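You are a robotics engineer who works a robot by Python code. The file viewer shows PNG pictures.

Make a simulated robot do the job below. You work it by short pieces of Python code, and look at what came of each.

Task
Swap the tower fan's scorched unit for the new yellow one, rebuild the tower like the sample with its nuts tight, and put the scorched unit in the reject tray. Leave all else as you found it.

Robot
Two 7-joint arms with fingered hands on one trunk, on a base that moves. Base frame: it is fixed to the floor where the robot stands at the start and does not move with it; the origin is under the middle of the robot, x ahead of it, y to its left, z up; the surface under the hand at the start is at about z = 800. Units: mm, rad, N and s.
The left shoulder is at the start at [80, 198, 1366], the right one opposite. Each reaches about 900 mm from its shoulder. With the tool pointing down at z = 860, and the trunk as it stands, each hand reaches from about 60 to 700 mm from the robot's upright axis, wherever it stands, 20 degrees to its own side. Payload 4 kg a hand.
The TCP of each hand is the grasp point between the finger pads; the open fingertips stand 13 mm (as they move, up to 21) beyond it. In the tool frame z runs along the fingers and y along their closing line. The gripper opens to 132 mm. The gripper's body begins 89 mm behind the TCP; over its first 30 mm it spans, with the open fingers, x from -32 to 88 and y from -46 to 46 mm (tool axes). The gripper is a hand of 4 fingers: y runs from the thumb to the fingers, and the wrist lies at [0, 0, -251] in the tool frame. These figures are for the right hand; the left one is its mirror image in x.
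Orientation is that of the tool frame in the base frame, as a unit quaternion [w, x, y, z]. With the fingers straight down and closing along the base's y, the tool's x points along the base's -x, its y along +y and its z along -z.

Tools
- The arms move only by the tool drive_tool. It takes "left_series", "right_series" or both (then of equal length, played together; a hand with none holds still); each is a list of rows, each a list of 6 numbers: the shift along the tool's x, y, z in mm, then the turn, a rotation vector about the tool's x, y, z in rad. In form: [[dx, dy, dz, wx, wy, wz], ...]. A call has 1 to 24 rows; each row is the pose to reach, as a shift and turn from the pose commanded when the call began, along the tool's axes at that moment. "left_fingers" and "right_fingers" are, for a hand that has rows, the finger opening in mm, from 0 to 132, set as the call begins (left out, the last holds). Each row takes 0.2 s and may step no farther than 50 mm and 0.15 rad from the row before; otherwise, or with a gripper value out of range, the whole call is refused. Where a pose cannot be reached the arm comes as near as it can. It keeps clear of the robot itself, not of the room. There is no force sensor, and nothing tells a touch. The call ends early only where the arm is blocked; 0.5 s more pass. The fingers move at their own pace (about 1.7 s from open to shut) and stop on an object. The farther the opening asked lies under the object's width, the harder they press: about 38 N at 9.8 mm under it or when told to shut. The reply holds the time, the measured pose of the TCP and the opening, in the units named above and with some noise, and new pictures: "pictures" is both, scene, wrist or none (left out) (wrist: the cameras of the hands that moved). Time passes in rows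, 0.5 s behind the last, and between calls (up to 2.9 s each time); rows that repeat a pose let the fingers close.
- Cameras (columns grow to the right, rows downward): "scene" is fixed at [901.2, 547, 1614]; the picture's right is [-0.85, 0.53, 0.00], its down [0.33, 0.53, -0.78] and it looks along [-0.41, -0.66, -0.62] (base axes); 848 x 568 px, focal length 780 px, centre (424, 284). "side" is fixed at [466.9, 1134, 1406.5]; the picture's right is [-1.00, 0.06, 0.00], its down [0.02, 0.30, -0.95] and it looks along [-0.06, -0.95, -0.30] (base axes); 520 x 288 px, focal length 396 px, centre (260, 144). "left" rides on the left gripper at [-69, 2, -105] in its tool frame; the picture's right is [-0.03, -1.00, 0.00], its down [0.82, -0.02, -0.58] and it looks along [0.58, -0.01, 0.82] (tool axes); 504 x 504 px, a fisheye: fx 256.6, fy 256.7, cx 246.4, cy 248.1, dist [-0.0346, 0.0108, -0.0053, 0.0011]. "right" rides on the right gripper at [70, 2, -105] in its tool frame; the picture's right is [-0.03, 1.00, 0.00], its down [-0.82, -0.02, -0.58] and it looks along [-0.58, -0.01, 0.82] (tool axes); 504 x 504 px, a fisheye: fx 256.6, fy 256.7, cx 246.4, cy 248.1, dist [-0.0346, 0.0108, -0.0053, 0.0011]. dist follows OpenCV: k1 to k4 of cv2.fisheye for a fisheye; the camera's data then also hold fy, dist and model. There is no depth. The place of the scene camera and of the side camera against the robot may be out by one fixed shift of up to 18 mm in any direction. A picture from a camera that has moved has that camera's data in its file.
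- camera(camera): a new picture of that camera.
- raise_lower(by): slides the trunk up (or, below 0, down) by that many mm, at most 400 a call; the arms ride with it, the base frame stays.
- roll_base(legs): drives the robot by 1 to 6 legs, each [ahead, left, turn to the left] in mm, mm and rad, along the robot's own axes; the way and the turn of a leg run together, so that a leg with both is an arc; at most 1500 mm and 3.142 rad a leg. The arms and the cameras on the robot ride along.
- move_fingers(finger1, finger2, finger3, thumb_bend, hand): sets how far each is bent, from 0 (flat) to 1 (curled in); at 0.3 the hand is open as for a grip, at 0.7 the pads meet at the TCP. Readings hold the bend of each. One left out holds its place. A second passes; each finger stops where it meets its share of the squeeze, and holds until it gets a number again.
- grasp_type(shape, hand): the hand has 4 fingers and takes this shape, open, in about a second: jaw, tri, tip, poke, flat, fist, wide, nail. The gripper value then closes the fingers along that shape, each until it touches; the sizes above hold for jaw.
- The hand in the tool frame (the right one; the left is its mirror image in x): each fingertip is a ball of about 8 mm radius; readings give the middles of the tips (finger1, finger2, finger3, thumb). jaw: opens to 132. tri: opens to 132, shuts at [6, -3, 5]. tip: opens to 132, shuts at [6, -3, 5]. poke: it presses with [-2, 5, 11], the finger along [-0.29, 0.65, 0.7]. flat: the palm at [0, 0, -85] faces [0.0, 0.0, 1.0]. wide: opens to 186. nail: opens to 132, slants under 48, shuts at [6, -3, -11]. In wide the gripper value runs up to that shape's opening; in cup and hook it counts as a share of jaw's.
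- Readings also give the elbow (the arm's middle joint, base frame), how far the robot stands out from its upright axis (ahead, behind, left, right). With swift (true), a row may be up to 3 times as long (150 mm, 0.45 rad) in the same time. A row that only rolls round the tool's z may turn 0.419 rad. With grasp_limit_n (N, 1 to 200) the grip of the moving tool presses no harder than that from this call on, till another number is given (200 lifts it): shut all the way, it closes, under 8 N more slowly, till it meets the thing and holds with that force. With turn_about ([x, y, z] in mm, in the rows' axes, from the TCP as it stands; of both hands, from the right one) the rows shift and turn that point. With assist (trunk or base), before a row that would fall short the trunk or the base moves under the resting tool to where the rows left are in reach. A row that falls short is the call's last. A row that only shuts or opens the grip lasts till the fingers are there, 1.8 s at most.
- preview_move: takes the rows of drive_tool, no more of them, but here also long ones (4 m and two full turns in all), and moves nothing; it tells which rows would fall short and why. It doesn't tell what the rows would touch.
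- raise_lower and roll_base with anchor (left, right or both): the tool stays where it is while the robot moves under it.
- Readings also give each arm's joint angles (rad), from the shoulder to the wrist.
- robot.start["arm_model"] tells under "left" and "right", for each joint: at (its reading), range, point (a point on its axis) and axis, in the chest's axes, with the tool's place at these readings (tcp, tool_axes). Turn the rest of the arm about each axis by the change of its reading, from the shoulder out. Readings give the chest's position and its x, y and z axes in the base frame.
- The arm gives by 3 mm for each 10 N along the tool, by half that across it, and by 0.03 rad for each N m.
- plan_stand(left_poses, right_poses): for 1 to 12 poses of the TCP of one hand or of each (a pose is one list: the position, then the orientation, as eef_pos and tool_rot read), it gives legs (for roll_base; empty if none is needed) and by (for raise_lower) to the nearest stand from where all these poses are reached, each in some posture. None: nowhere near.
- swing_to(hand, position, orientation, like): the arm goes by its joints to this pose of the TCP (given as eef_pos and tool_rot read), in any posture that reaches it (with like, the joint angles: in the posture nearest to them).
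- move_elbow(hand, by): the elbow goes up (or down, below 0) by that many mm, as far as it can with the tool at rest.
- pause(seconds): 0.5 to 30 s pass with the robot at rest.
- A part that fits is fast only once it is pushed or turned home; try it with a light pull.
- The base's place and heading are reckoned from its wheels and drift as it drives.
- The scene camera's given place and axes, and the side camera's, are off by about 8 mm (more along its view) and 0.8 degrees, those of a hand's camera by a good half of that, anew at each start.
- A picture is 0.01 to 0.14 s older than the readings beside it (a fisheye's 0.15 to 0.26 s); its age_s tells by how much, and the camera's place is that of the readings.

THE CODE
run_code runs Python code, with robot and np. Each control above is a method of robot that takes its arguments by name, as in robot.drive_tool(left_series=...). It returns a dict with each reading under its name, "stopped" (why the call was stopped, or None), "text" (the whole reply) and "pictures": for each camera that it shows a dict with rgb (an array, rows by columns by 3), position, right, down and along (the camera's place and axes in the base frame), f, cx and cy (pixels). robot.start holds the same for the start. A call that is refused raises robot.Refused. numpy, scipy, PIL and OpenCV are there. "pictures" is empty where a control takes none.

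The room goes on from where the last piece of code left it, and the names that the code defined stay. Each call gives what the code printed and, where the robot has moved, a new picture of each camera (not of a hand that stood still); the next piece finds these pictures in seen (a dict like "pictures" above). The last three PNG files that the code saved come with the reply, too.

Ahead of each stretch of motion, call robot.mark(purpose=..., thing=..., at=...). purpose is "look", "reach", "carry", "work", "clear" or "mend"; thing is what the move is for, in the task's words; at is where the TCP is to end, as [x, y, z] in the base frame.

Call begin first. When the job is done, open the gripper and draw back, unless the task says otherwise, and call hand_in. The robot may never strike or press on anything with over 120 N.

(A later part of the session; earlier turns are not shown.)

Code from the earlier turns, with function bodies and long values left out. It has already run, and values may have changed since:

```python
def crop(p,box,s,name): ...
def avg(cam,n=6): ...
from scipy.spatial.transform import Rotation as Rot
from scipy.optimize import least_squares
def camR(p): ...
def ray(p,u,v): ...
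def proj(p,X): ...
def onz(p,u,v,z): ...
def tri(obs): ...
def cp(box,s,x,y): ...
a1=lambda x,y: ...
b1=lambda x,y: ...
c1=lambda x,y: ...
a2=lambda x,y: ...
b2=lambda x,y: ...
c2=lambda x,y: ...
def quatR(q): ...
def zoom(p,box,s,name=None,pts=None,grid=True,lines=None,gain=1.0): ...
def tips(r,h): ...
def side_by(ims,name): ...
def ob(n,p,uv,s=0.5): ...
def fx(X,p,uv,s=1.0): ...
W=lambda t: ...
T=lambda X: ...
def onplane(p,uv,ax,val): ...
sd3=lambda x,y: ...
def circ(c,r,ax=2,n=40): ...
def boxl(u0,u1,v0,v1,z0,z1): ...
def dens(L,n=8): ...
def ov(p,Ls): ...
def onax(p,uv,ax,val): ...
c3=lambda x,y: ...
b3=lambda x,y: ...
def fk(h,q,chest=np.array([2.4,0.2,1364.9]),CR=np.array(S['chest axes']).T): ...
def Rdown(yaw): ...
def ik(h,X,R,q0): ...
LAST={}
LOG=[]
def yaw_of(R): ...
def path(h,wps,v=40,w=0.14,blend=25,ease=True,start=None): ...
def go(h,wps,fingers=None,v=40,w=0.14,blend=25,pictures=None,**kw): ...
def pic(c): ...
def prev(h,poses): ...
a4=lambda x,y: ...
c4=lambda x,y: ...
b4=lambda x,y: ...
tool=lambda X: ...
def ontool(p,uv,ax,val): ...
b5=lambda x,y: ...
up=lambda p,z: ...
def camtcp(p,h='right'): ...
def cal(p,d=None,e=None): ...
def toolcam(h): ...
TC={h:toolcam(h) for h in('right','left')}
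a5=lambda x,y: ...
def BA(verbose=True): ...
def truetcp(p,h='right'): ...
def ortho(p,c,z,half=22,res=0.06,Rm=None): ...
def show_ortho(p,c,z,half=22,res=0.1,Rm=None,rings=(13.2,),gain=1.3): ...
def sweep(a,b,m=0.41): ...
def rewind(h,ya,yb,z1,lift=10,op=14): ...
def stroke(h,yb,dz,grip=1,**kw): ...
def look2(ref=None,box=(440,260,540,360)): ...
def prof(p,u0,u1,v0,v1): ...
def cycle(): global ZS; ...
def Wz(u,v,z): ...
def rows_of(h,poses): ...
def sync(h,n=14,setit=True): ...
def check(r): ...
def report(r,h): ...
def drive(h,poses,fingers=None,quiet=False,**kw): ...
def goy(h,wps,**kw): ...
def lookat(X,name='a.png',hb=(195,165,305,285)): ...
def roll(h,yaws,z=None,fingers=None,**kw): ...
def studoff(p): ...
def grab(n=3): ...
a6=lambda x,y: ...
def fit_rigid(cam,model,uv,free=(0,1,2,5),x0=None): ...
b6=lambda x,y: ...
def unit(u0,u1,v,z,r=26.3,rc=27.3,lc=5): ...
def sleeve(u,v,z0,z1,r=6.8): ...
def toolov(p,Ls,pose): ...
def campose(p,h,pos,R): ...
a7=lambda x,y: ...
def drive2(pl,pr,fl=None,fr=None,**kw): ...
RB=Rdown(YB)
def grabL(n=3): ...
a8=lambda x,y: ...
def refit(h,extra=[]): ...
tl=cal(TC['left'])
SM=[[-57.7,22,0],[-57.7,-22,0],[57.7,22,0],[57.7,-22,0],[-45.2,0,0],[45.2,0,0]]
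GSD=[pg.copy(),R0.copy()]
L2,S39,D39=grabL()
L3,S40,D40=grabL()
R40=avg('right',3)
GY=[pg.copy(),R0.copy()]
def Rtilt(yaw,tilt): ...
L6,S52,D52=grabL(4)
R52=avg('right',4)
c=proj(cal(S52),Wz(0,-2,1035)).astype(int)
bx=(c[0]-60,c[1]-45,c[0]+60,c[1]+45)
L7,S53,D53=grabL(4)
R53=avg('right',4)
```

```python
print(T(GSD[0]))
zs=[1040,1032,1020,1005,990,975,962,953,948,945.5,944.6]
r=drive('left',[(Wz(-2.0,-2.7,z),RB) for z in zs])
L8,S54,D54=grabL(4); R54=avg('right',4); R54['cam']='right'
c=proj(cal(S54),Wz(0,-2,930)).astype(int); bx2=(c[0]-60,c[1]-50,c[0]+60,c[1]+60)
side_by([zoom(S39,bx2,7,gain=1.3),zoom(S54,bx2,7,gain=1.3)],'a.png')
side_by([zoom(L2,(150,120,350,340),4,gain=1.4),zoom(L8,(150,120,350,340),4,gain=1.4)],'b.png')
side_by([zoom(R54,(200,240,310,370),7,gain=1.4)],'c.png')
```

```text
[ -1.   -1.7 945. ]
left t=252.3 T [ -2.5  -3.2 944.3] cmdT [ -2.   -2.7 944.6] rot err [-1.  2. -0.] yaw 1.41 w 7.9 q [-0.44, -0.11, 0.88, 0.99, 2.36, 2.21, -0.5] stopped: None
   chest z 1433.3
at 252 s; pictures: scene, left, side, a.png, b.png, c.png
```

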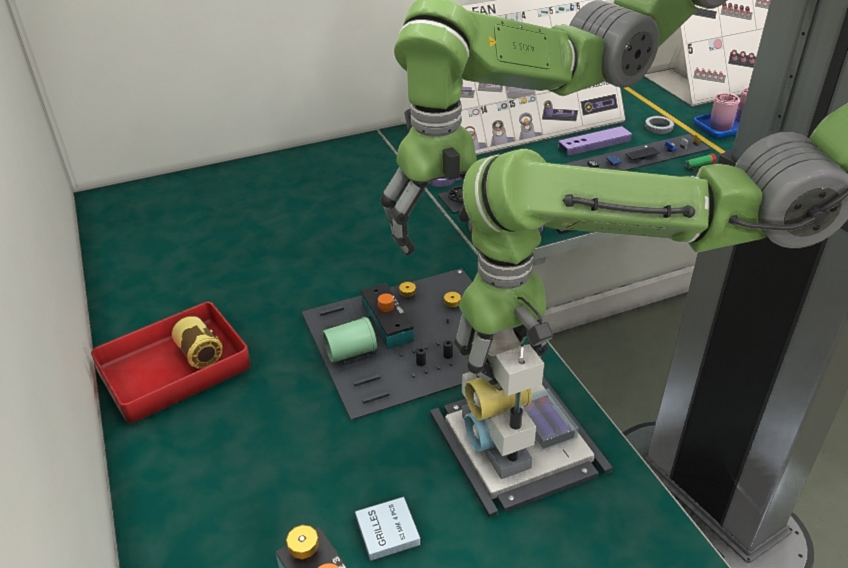

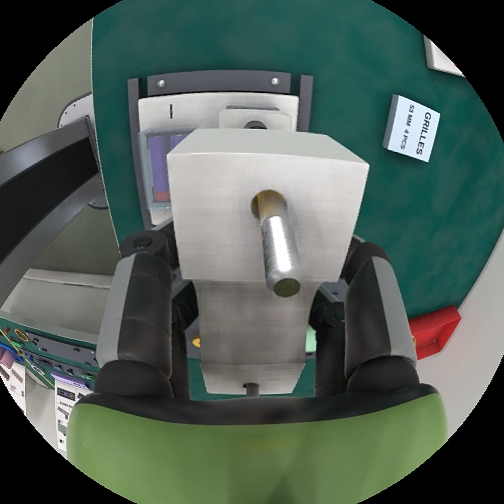

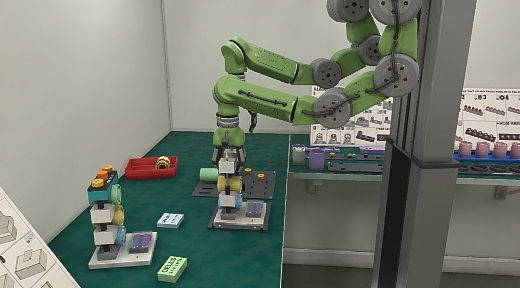

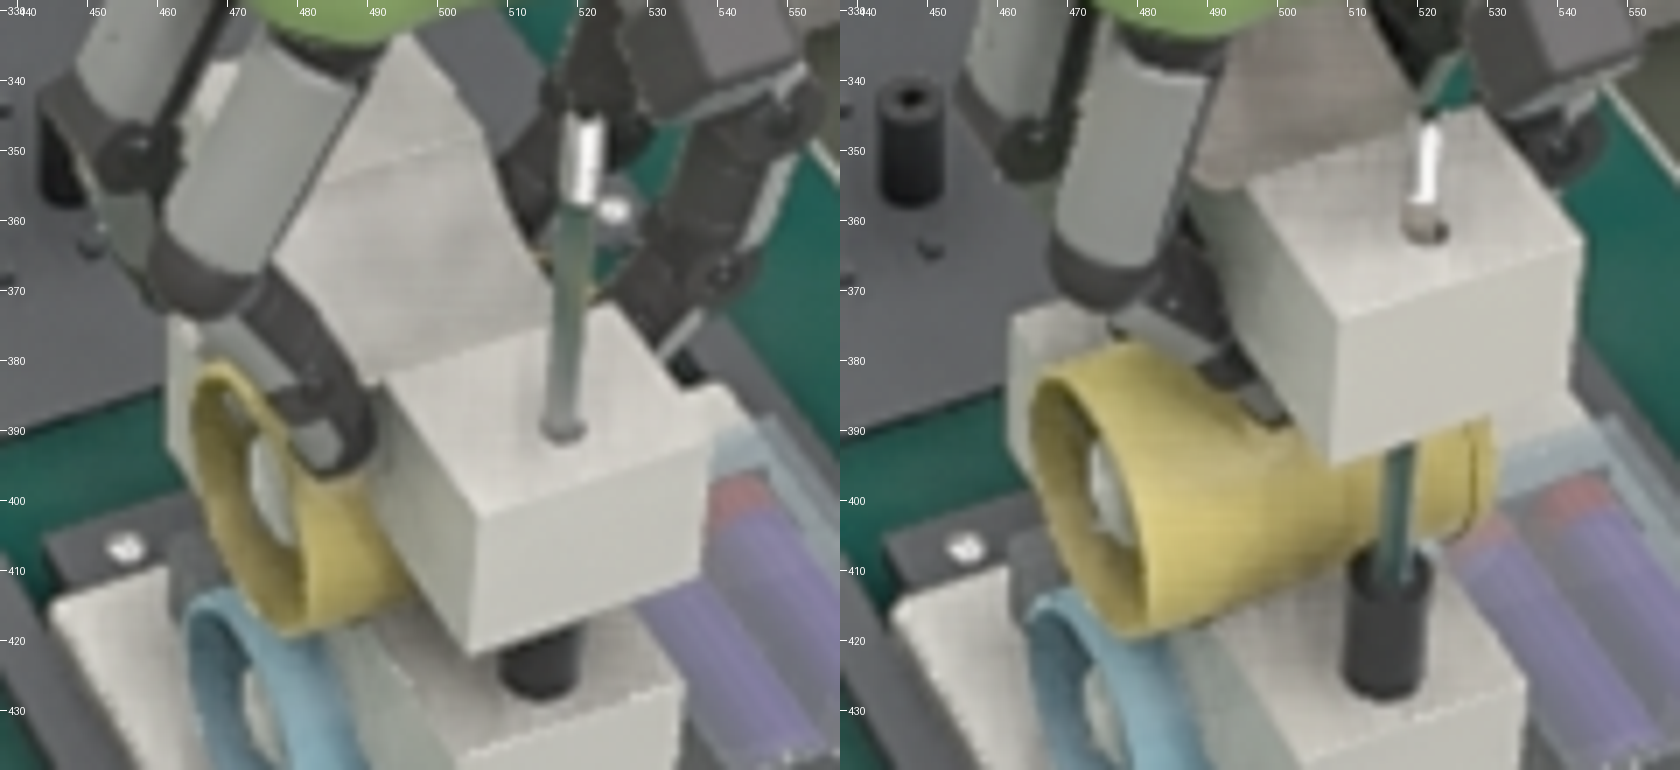

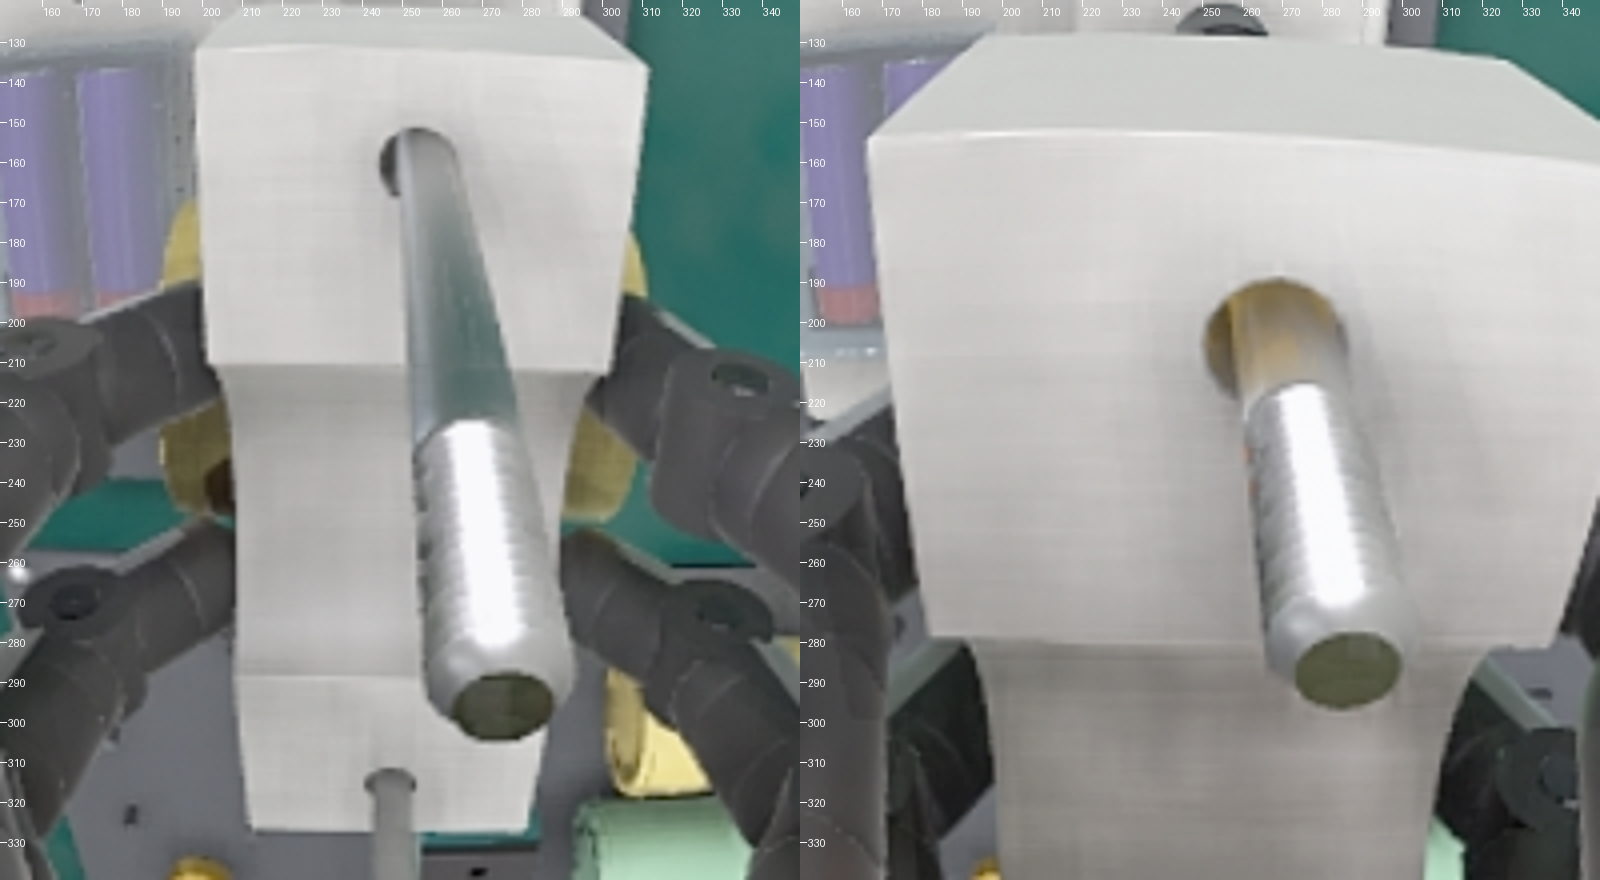

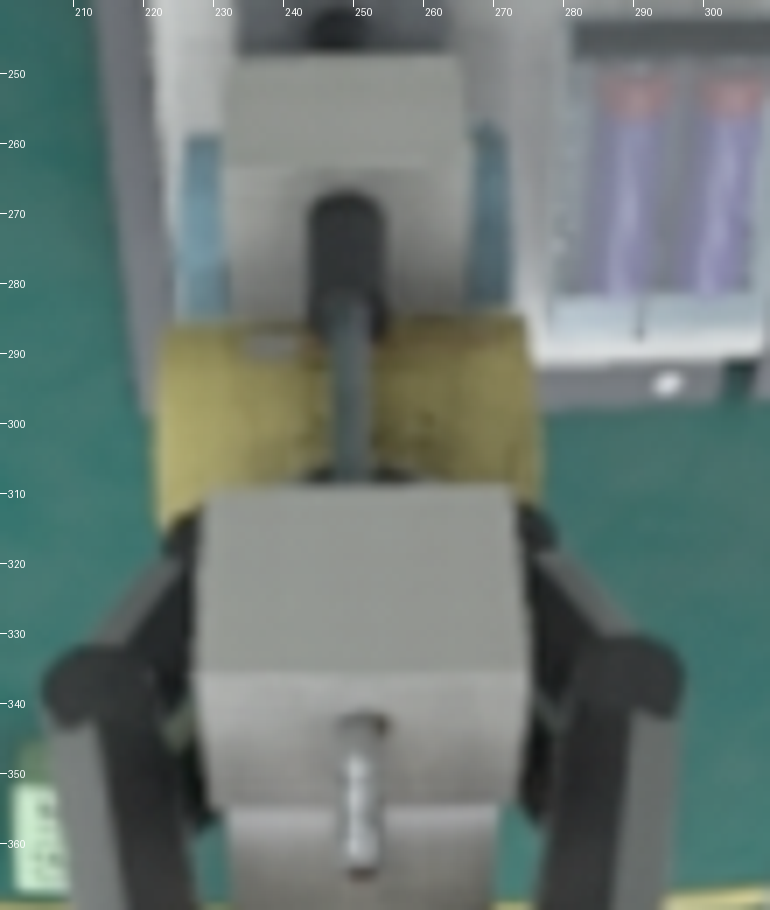

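```python
print(LAST['r']['text'])
zoom(L8,(90,100,420,430),3.6,'a.png',gain=1.5)
zoom(D54,(200,120,265,230),10,'b.png',gain=1.3)
print(SM, tl)
```

```text
clock: 252.3
left_eef_pos: [473.3, 13.8, 944.3]
left_tool_rot: [-0.001, -0.649, 0.76, 0.0]
left_grip_width: 7.9
left_shape: jaw
left_bend: [0.73, 0.72, 0.72, 0.68]
left_fingertips: [[-17.6, 4.0, 1.0], [17.9, 6.1, 1.7], [18.1, -5.4, 1.7], [-17.6, -7.0, 3.2]]
left_joint angles: [-0.436, -0.106, 0.885, 0.988, 2.363, 2.206, -0.501]
left_elbow: [191.2, 144.6, 1173.9]
right_eef_pos: [447.9, -165.4, 1039.5]
right_tool_rot: [-0.002, -0.65, 0.76, 0.0]
right_grip_width: 79.2
right_shape: jaw
right_bend: [0.46, 0.46, 0.46, 0.46]
right_fingertips: [[18.2, 46.6, 4.4], [-18.4, 47.1, 4.9], [-17.9, -48.0, 4.4], [19.2, -48.0, 4.2]]
right_joint angles: [-0.089, -0.534, 1.445, 1.031, 2.133, 2.531, -0.764]
right_elbow: [148.1, -190.3, 1214.8]
left joints allow a turn about the tool's z of: [2.618, -3.665]
trunk travel left (down, up): [-840.0, 0.0]
robot x, y, heading: [-0.4, -0.5, -0.002]
stands out: [532.0, 275.0, 287.0, 275.0]
chest position: [3.7, -0.4, 1433.3]
chest axes: [[1.0, 0.0, -0.0022], [0.0, 1.0, 0.0005], [0.0022, -0.0005, 1.0]]
[[-57.7, 22, 0], [-57.7, -22, 0], [57.7, 22, 0], [57.7, -22, 0], [-45.2, 0, 0], [45.2, 0, 0]] {'position': array([ -72.8,    5.3, -108.1]), 'right': array([-0., -1., -0.]), 'down': array([ 0.8, -0. , -0.6]), 'along': array([ 0.6, -0. ,  0.8]), 'f': 256.6, 'cx': 246.4, 'cy': 248.1, 'fy': 256.7, 'dist': array([-0.,  0., -0.,  0.]), 'model': 'fisheye', 'age_s': 0.183, 'rgb': array([[[0, 1, 0],
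        [0, 0, 0],
        [0, 0, 1],
        ...,
        [0, 0, 0],
        [0, 0, 0],
        [1, 0, 0]],

       [[0, 1, 0],
        [0, 0, 0],
        [0, 0, 0],
        ...,
        [0, 0, 0],
        [0, 1, 1],
        [0, 0, 0]],

       [[0, 0, 0],
        [0, 0, 0],
        [0, 0, 0],
        ...,
        [0, 0, 0],
        [0, 0, 1],
        [0, 0, 1]],

       ...,

       [[0, 1, 1],
        [0, 0, 0],
        [0, 0, 0],
        ...,
        [0, 0, 0],
        [0, 0, 1],
        [0, 0, 0]],

       [[1, 0, 0],
        [0, 0, 0],
        [0, 0, 0],
        ...,
        [0, 0, 0],
        [0, 0, 0],
        [0, 0, 0]],

       [[1, 0, 0],
        [0, 0, 0],
        [0, 0, 0],
        ...,
        [0, 0, 0],
        [0, 0, 0],
        [0, 0, 0]]], shape=(504, 504, 3), dtype=uint8), 'cam': 'left'}
at 252 s; pictures: a.png, b.png
```

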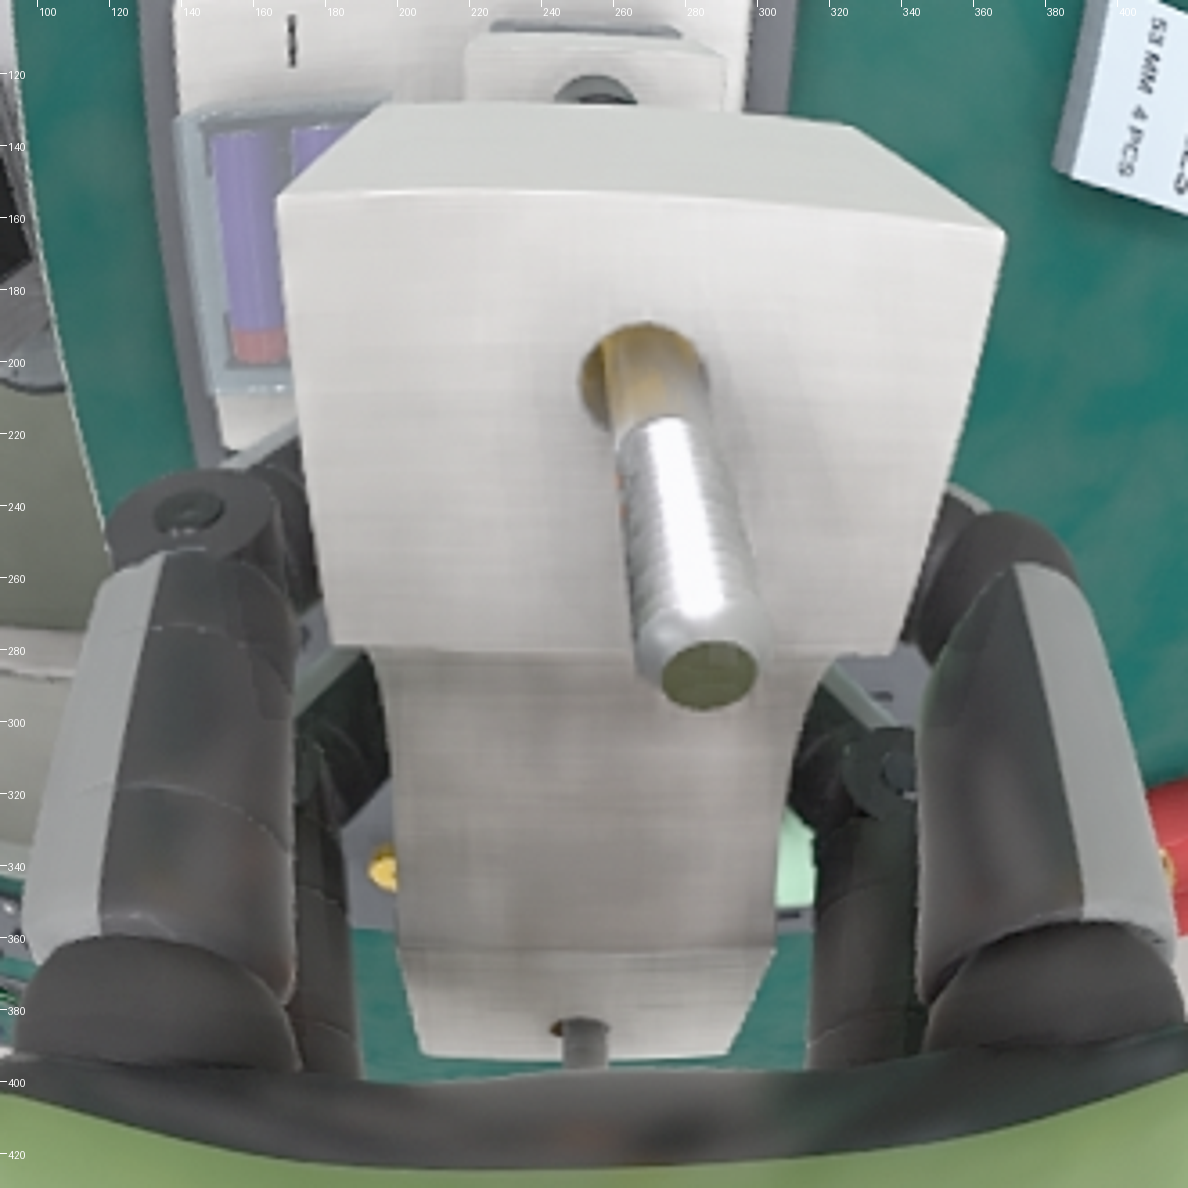

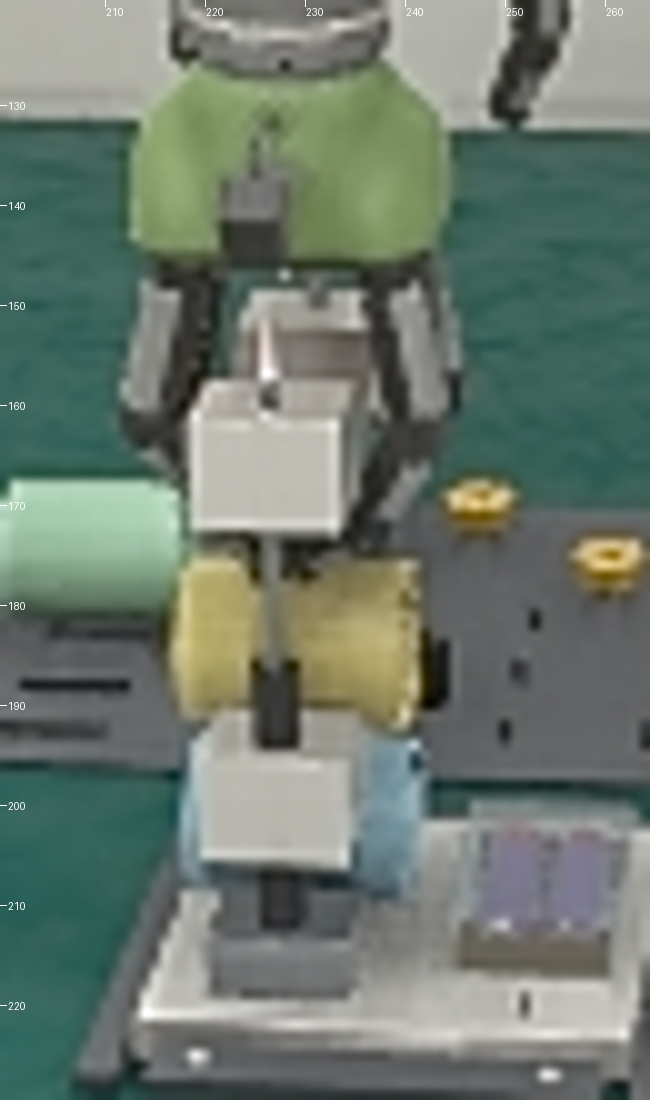

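```python
tlc=cal(TC['left'])
def fitS(uv):
    M=np.array([[-57.7,22,0],[-57.7,-22,0],[57.7,22,0],[57.7,-22,0],[-45.2,0,0],[45.2,0,0]],float)
    def res(x): 
        Pw=x[:3]+M@Rot.from_rotvec(x[3:]).as_matrix().T
        return (np.array([proj(tl,q) for q in Pw])-uv).ravel()
    s=least_squares(res,[0,0,-30,0,0,0]); return s.x[:3].round(1),np.degrees(s.x[3:]).round(2),s.fun.round(1)
print('now',fitS(np.array([[166.5,155.2],[368.6,163.8],[206.3,392],[291.3,392],[268.2,205.5],[250.5,385]])))
print('ref',fitS(np.array([[198.6,131.7],[312.3,135.8],[212.5,326],[280.5,327.2],[254.1,160.2],[247,314.9]])))
print('pre',fitS(np.array([[199.6,131.2],[313.5,135.5],[212.8,326],[281,327.0],[255.8,160.2],[247.8,314.9]])))
print('rod tip now',onz(tl,286.2,286.8,-83),'ref',onz(tl,275.3,295.5,-82.3))
```

```text
now (array([ -2.5,  -0.5, -56.3]), array([-0.5, -0.1,  0.1]), array([ 0.1, -1.6, -0.5, -0.2,  0.5,  0.4,  0.1, -0. ,  0. ,  1.9,  0. , -0.6]))
ref (array([ 0.2,  0.7, -8.7]), array([0.4, 0.1, 0. ]), array([ 0. , -0.8, -0.5, -0.3, -0.6, -0.1,  0.5,  0.1,  0.4,  1.3,  0.2, -0.3]))
pre (array([ 0. ,  0.3, -8.9]), array([-0.1, -0. ,  0.1]), array([ 0.1, -0.7, -0.3, -0.2, -0.5,  0.1,  0.6,  0. , -0. ,  1.1,  0. , -0.3]))
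rod tip now [-48.9  -1.  -83. ] ref [-46.4   0.2 -82.3]
at 252 s; pictures: none, as the robot has not moved
```

```python
robot.mark(purpose='mend',thing='upper saddle',at=Wz(-0.7,-0.6,944).tolist())
r=drive('left',[(Wz(-1.3,-1.6,944.4),RB),(Wz(-0.7,-0.6,944),RB),(Wz(-0.7,-0.6,944),RB)],fingers=34)
L9,S55,D55=grabL(3); R55=avg('right',3); R55['cam']='right'
side_by([zoom(S54,bx2,7,gain=1.3),zoom(S55,bx2,7,gain=1.3)],'a.png')
zoom(L9,(90,100,420,430),3.6,'b.png',gain=1.5)
side_by([zoom(R55,(200,240,310,370),7,gain=1.4)],'c.png')
print(r['left_fingertips'])
```

```text
left t=253.4 T [ -1.3  -0.2 943.8] cmdT [ -0.7  -0.6 944. ] rot err [-2. -1. -0.] yaw 1.41 w 34.1 q [-0.43, -0.11, 0.89, 0.99, 2.36, 2.21, -0.51] stopped: None
   chest z 1433.3
[[-18.3, 20.3, 4.6], [18.1, 19.9, 4.1], [17.9, -19.9, 4.0], [-17.8, -25.7, 4.6]]
at 254 s; pictures: scene, left, side, a.png, b.png, c.png
```

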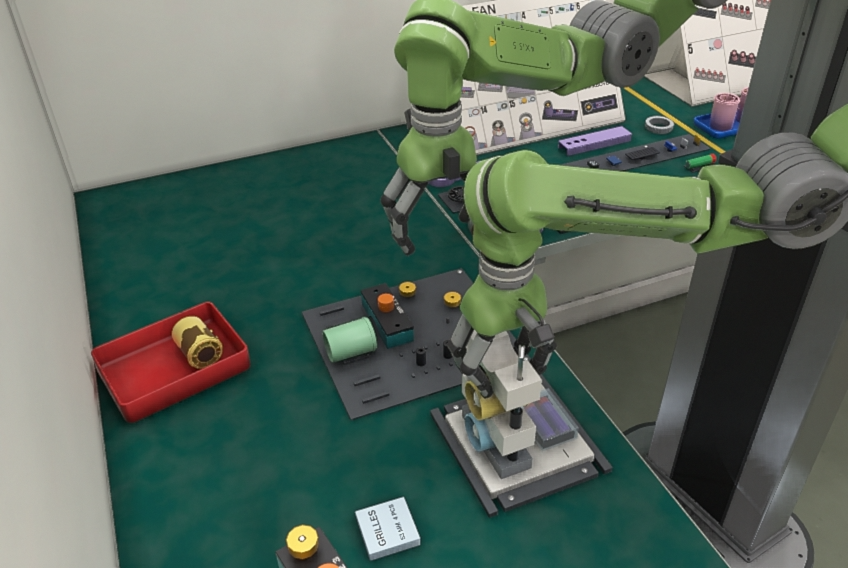

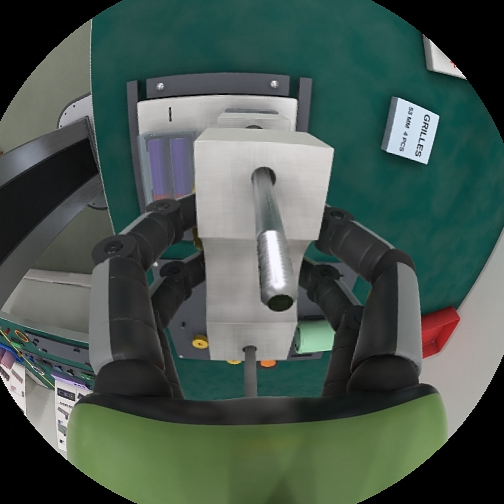

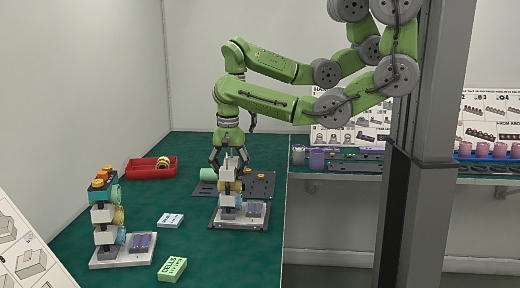

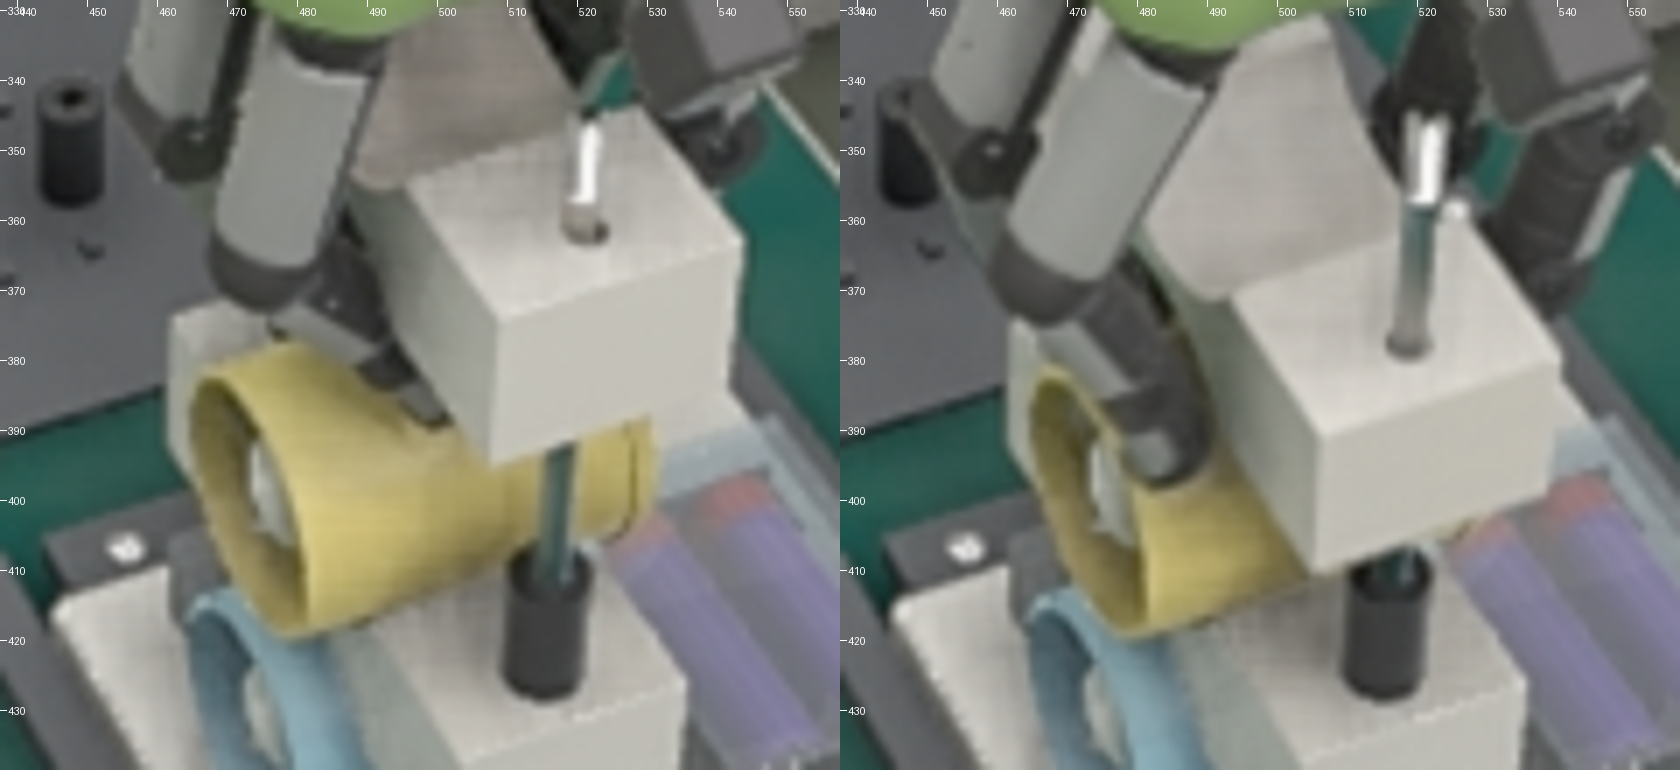

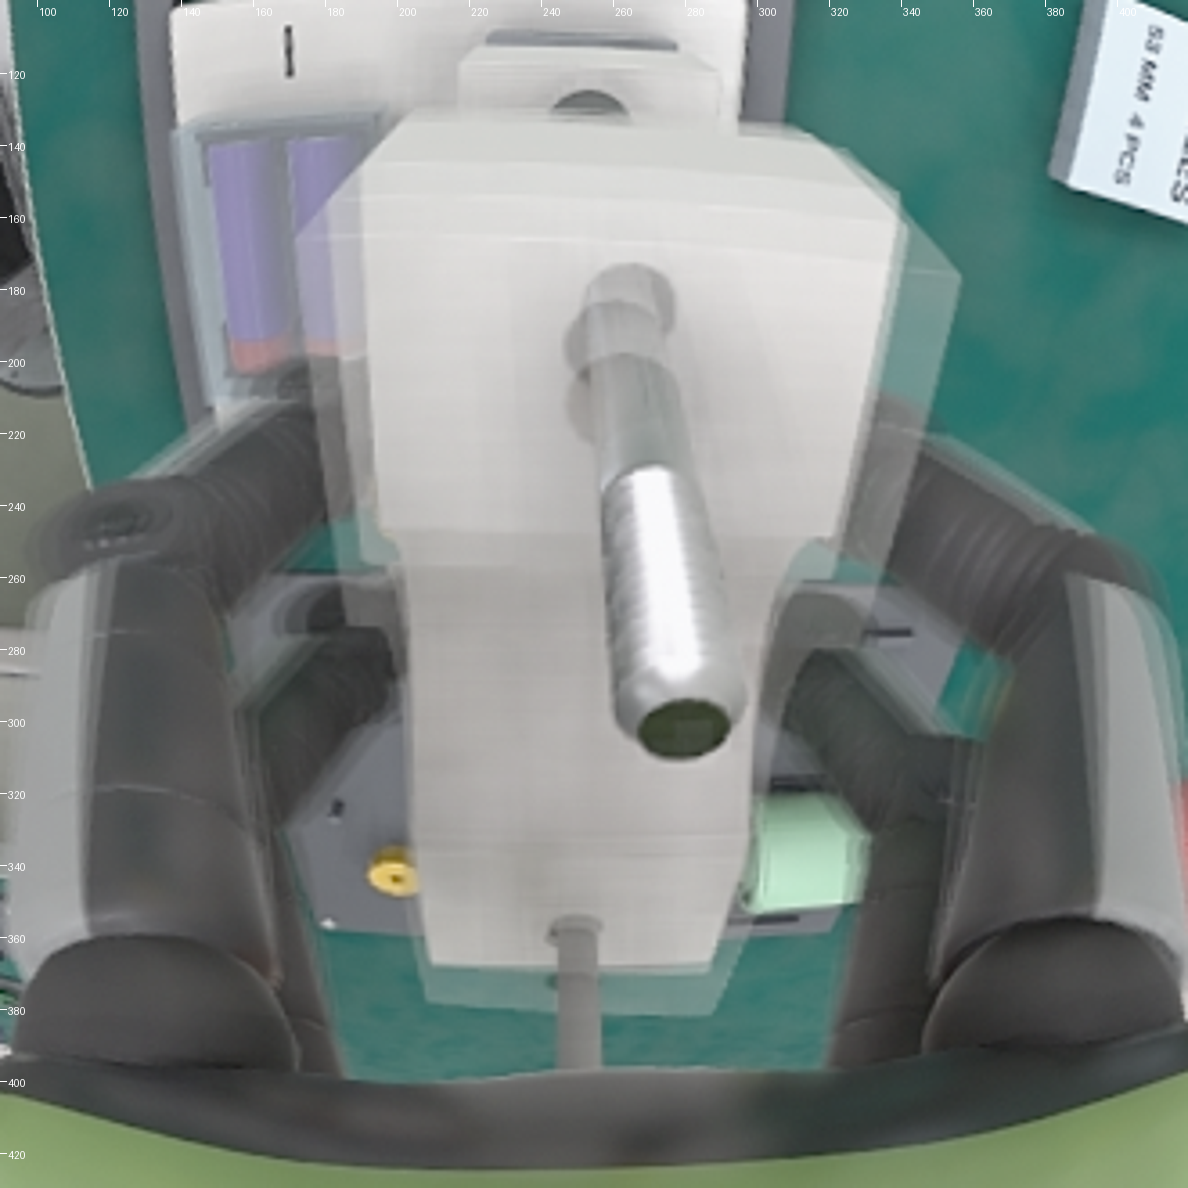

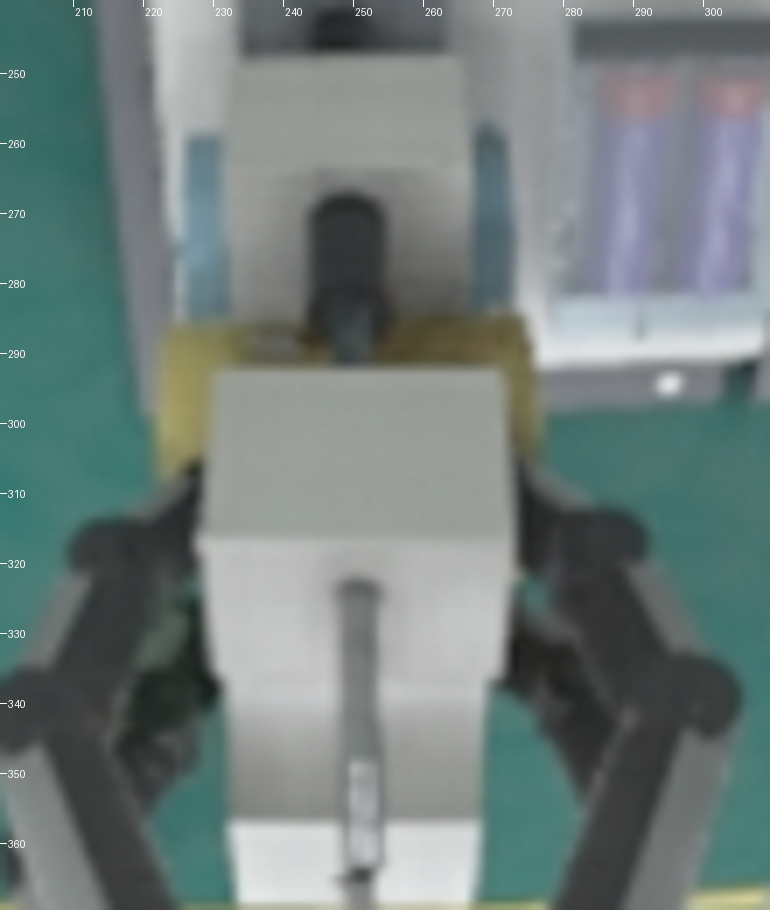

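```python
r=drive('left',[(Wz(-0.5,-0.6,943),RB),(Wz(-0.5,-0.6,943),RB)],fingers=58)
L10,S56,D56=grabL(4); R56=avg('right',3); R56['cam']='right'
L10,S56,D56=grabL(3)
side_by([zoom(S39,bx2,7,gain=1.3),zoom(S56,bx2,7,gain=1.3)],'a.png')
side_by([zoom(L2,(150,120,350,340),4,gain=1.4),zoom(L10,(150,120,350,340),4,gain=1.4)],'b.png')
side_by([zoom(R56,(200,240,310,370),7,gain=1.4)],'c.png')
print(r['left_fingertips'])
```

```text
left t=254.7 T [ -1.3   1.2 943.8] cmdT [ -0.5  -0.6 943. ] rot err [-3.  0. -0.] yaw 1.41 w 60.3 q [-0.43, -0.1, 0.88, 0.99, 2.37, 2.2, -0.5] stopped: None
   chest z 1433.3
[[-18.0, 39.0, 4.3], [17.3, 40.0, 5.1], [18.4, -39.7, 5.0], [-17.9, -36.3, 4.7]]
at 255 s; pictures: scene, left, side, a.png, b.png, c.png
```

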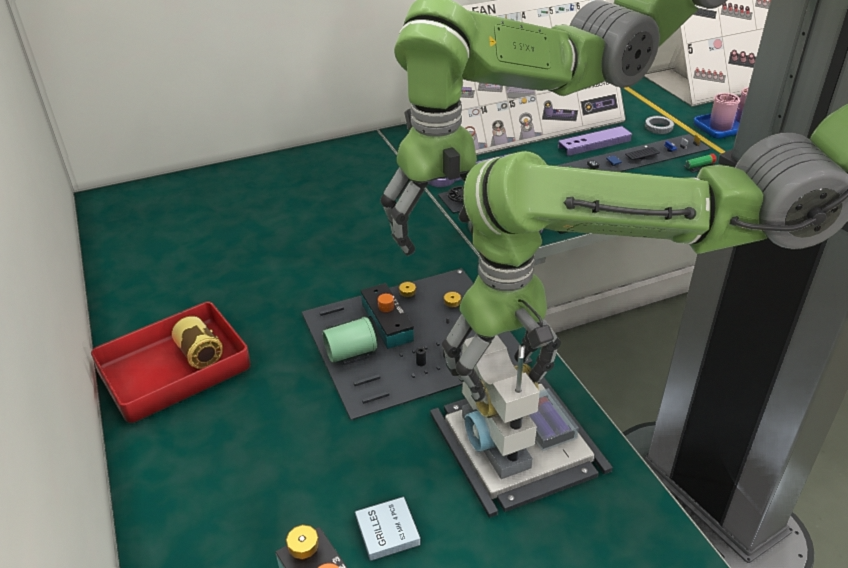

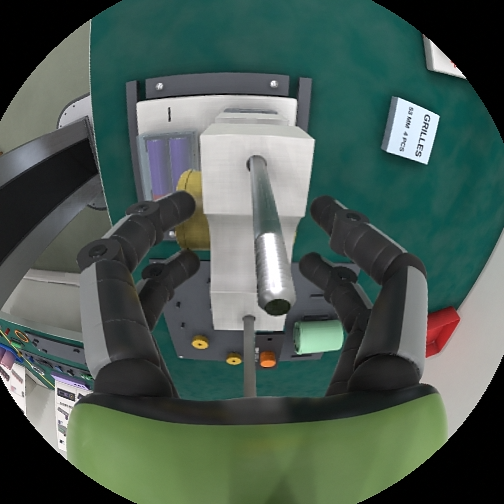

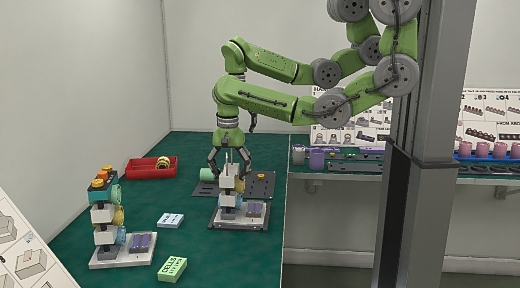

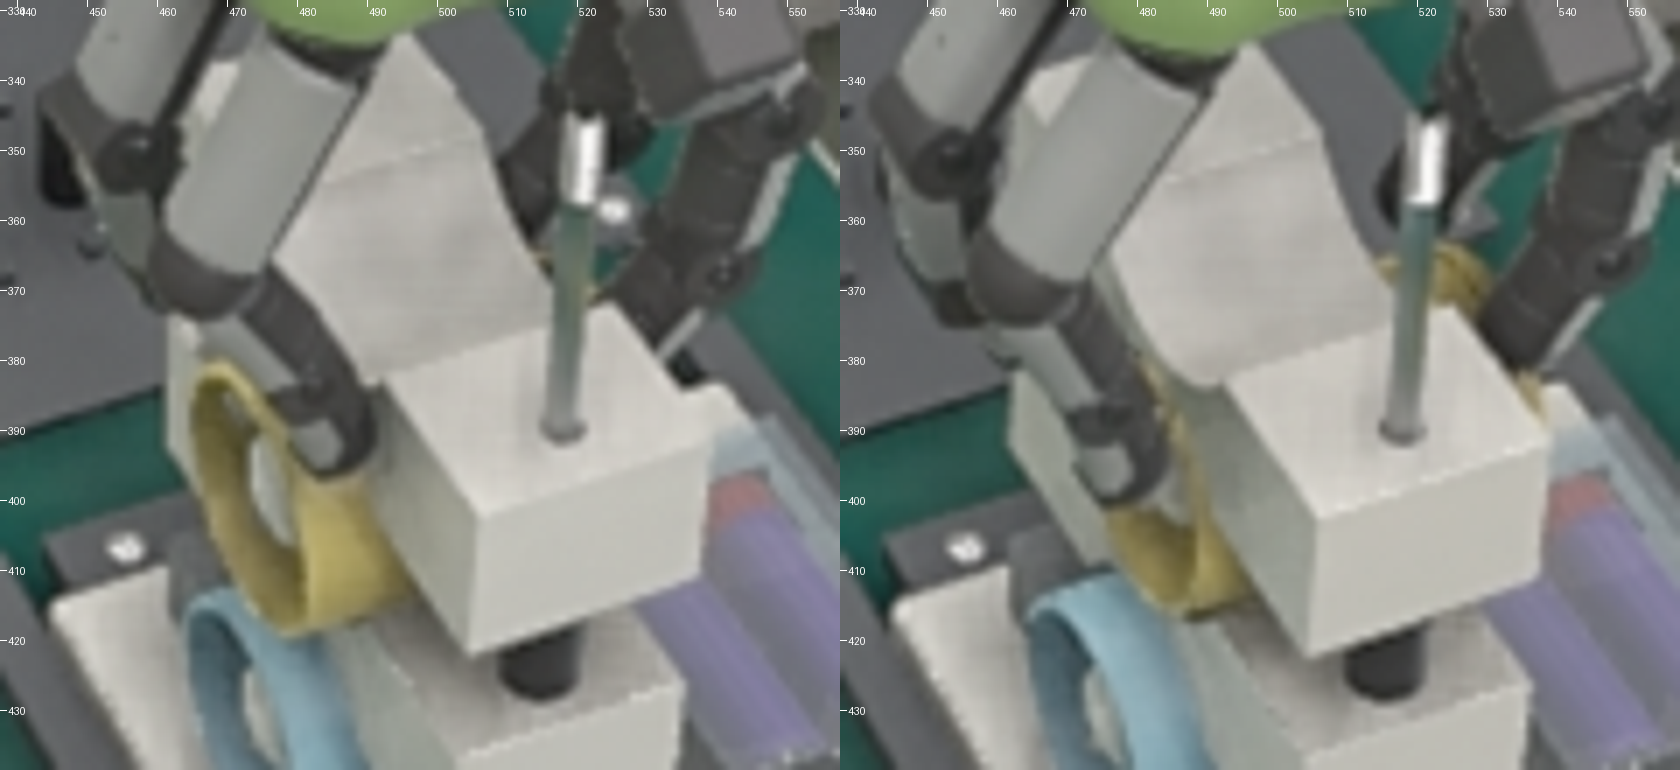

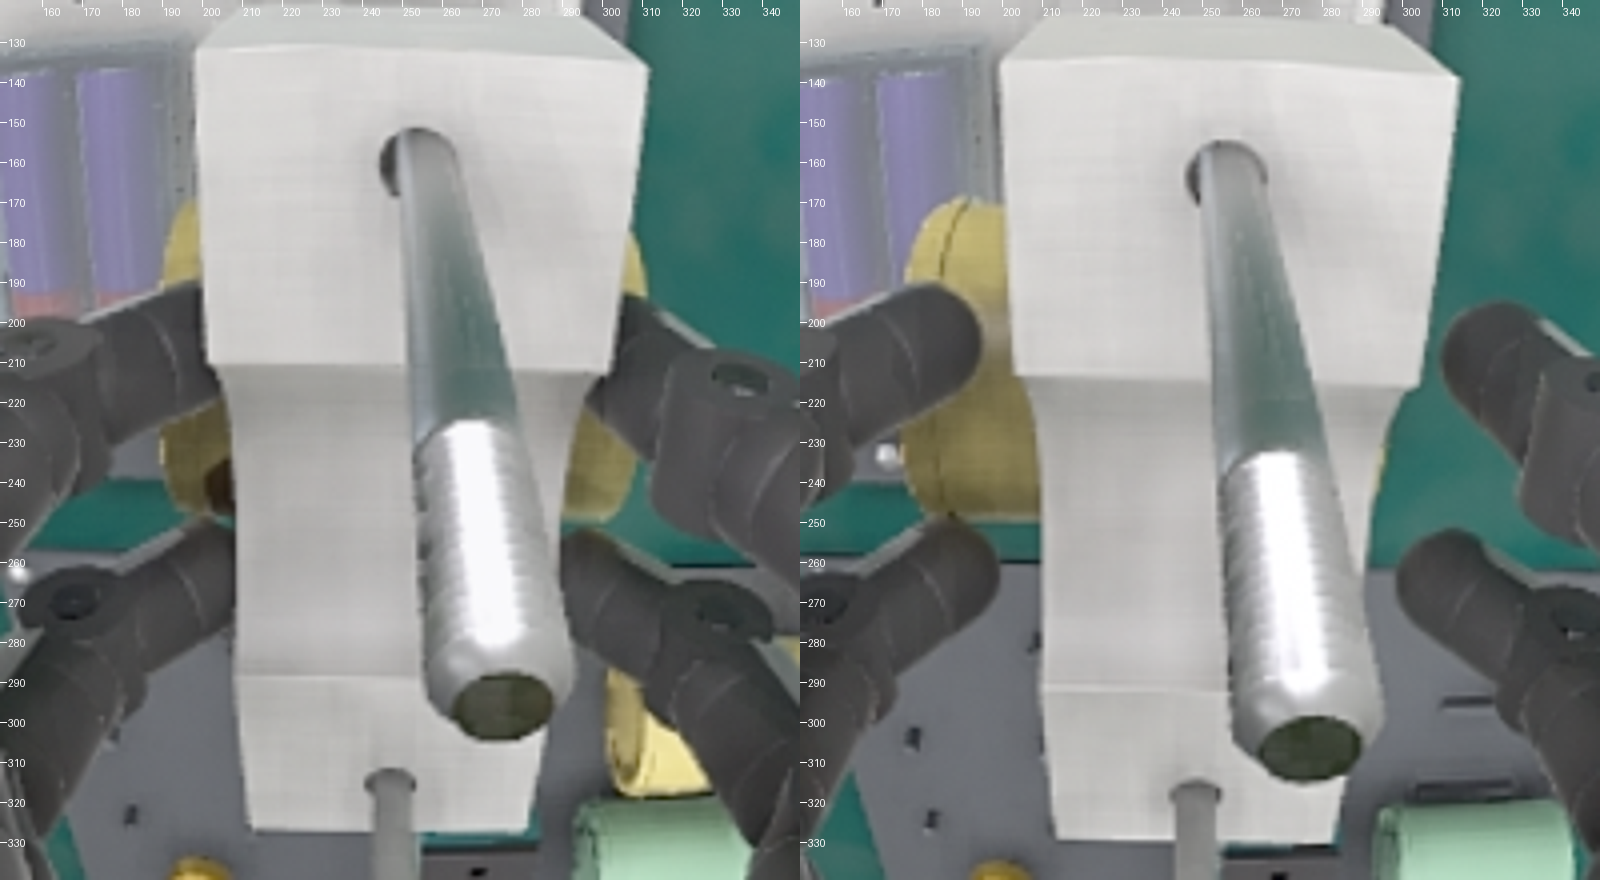

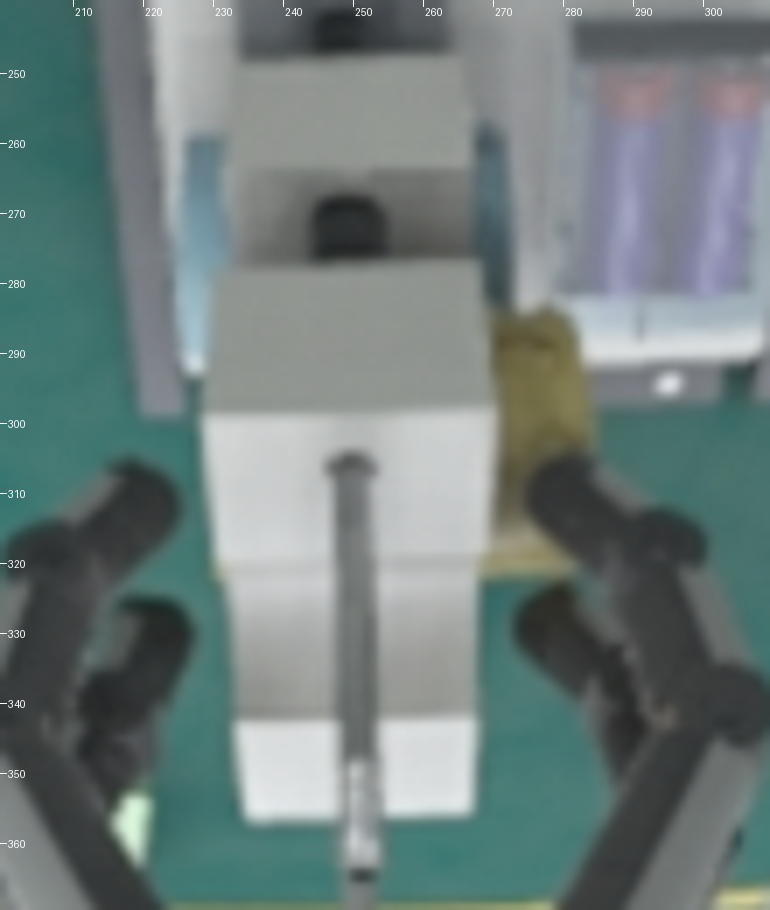

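```python
print(GY, T(GY[0]) if isinstance(GY,(list,tuple)) else T(GY))
for i,(h,c,r) in enumerate(LOG[-32:]):
    print(i,h,T(c[0]).round(1),T(r[h+'_eef_pos']).round(1),r[h+'_grip_width'],round(yaw_of(c[1]),2))
side_by([zoom(S53,(440,340,560,450),7,gain=1.3),zoom(S56,(440,340,560,450),7,gain=1.3)],'a.png')
side_by([zoom(D53,(200,150,260,225),12,gain=1.3),zoom(D56,(200,150,260,225),12,gain=1.3)],'b.png')
side_by([zoom(R53,(200,240,310,370),7,gain=1.4),zoom(R56,(200,240,310,370),7,gain=1.4)],'c.png')
```

```text
[array([474.3,  15.1, 925.5]), array([[-0.2, -1. ,  0. ],
       [-1. ,  0.2,  0. ],
       [ 0. ,  0. , -1. ]])] [ -1.7  -1.8 925.5]
0 right [  -0.   -29.2 1005. ] [   0.7  -29.  1004.2] 28.6 1.41
1 right [ -1.  -30.  977.5] [ -1.7 -29.1 976.9] 28.6 1.41
2 right [ -1.  -30.  977.5] [ -1.9 -30.4 976.6] 9.6 1.41
3 right [ -1.  -30.  991.5] [ -0.8 -30.6 990.4] 9.4 1.41
4 right [  28. -173.  833.] [  29.2 -175.2  832.9] 8.2 1.41
5 right [  28.  -173.   824.6] [  27.2 -173.5  825. ] 7.9 1.41
6 right [  28. -173.  862.] [  29.4 -172.5  861. ] 28.0 1.41
7 right [  -0.5   61.2 1000. ] [ -0.5  61.3 999.4] 28.3 1.41
8 right [  0.1  59.4 977.5] [  0.7  60.6 977.8] 28.3 1.41
9 right [  0.1  59.4 977.5] [ -0.6  59.4 976.8] 10.2 1.41
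10 right [   0.1   59.4 1066. ] [  -0.6   59.9 1065.4] 7.3 1.41
11 right [ -16.  -175.   824.4] [ -16.7 -175.4  825. ] 7.3 1.41
12 right [ -16. -175.  862.] [ -18.  -175.7  861.9] 22.1 1.41
13 left [ -2.   -1.7 945. ] [ -1.   -2.1 944.7] 61.8 1.41
14 left [ -2.   -1.7 945. ] [ -1.1  -2.  944.6] 38.5 1.41
15 left [  -1.    -1.7 1044. ] [  -0.3   -2.  1043.9] 38.5 1.41
16 right [ -1.7  -1.8 925.5] [ -0.6  -2.7 924.8] 86.4 1.41
17 right [ -1.7  -1.8 925.5] [ -0.6  -2.8 924.9] 62.7 1.41
18 right [ 321.  -341.  1034.7] [ 322.9 -340.3 1036.3] 62.6 0.08
19 right [ 321.6 -341.1  843.3] [ 321.8 -341.2  844.5] 62.6 0.08
20 right [ 321.6 -341.1  860. ] [ 321.  -341.4  859.2] 75.4 0.08
21 right [ 115. -165.  875.] [ 116.2 -166.8  875.8] 81.8 1.41
22 right [ 114.3 -165.   846.3] [ 114.7 -165.   847.2] 81.8 1.41
23 right [ 114.3 -165.   846.3] [ 114.4 -165.1  847.1] 62.1 1.41
24 right [  70.   -2. 1012.] [  69.6   -0.7 1013. ] 62.4 1.41
25 right [ -1.   -0.6 940. ] [ -0.6  -0.8 942. ] 62.4 1.41
26 right [ -0.2  -0.8 924.5] [  0.2  -0.5 926.1] 62.4 1.41
27 right [ -0.2  -0.8 985. ] [ -0.8  -1.3 986.6] 79.2 1.41
28 left [  -1.7   -2.7 1044. ] [  -0.2   -1.7 1043.8] 38.6 1.41
29 left [ -2.   -2.7 944.6] [ -2.5  -3.2 944.3] 7.9 1.41
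30 left [ -0.7  -0.6 944. ] [ -1.3  -0.2 943.8] 34.1 1.41
31 left [ -0.5  -0.6 943. ] [ -1.3   1.2 943.8] 60.3 1.41
at 255 s; pictures: a.png, b.png, c.png
```

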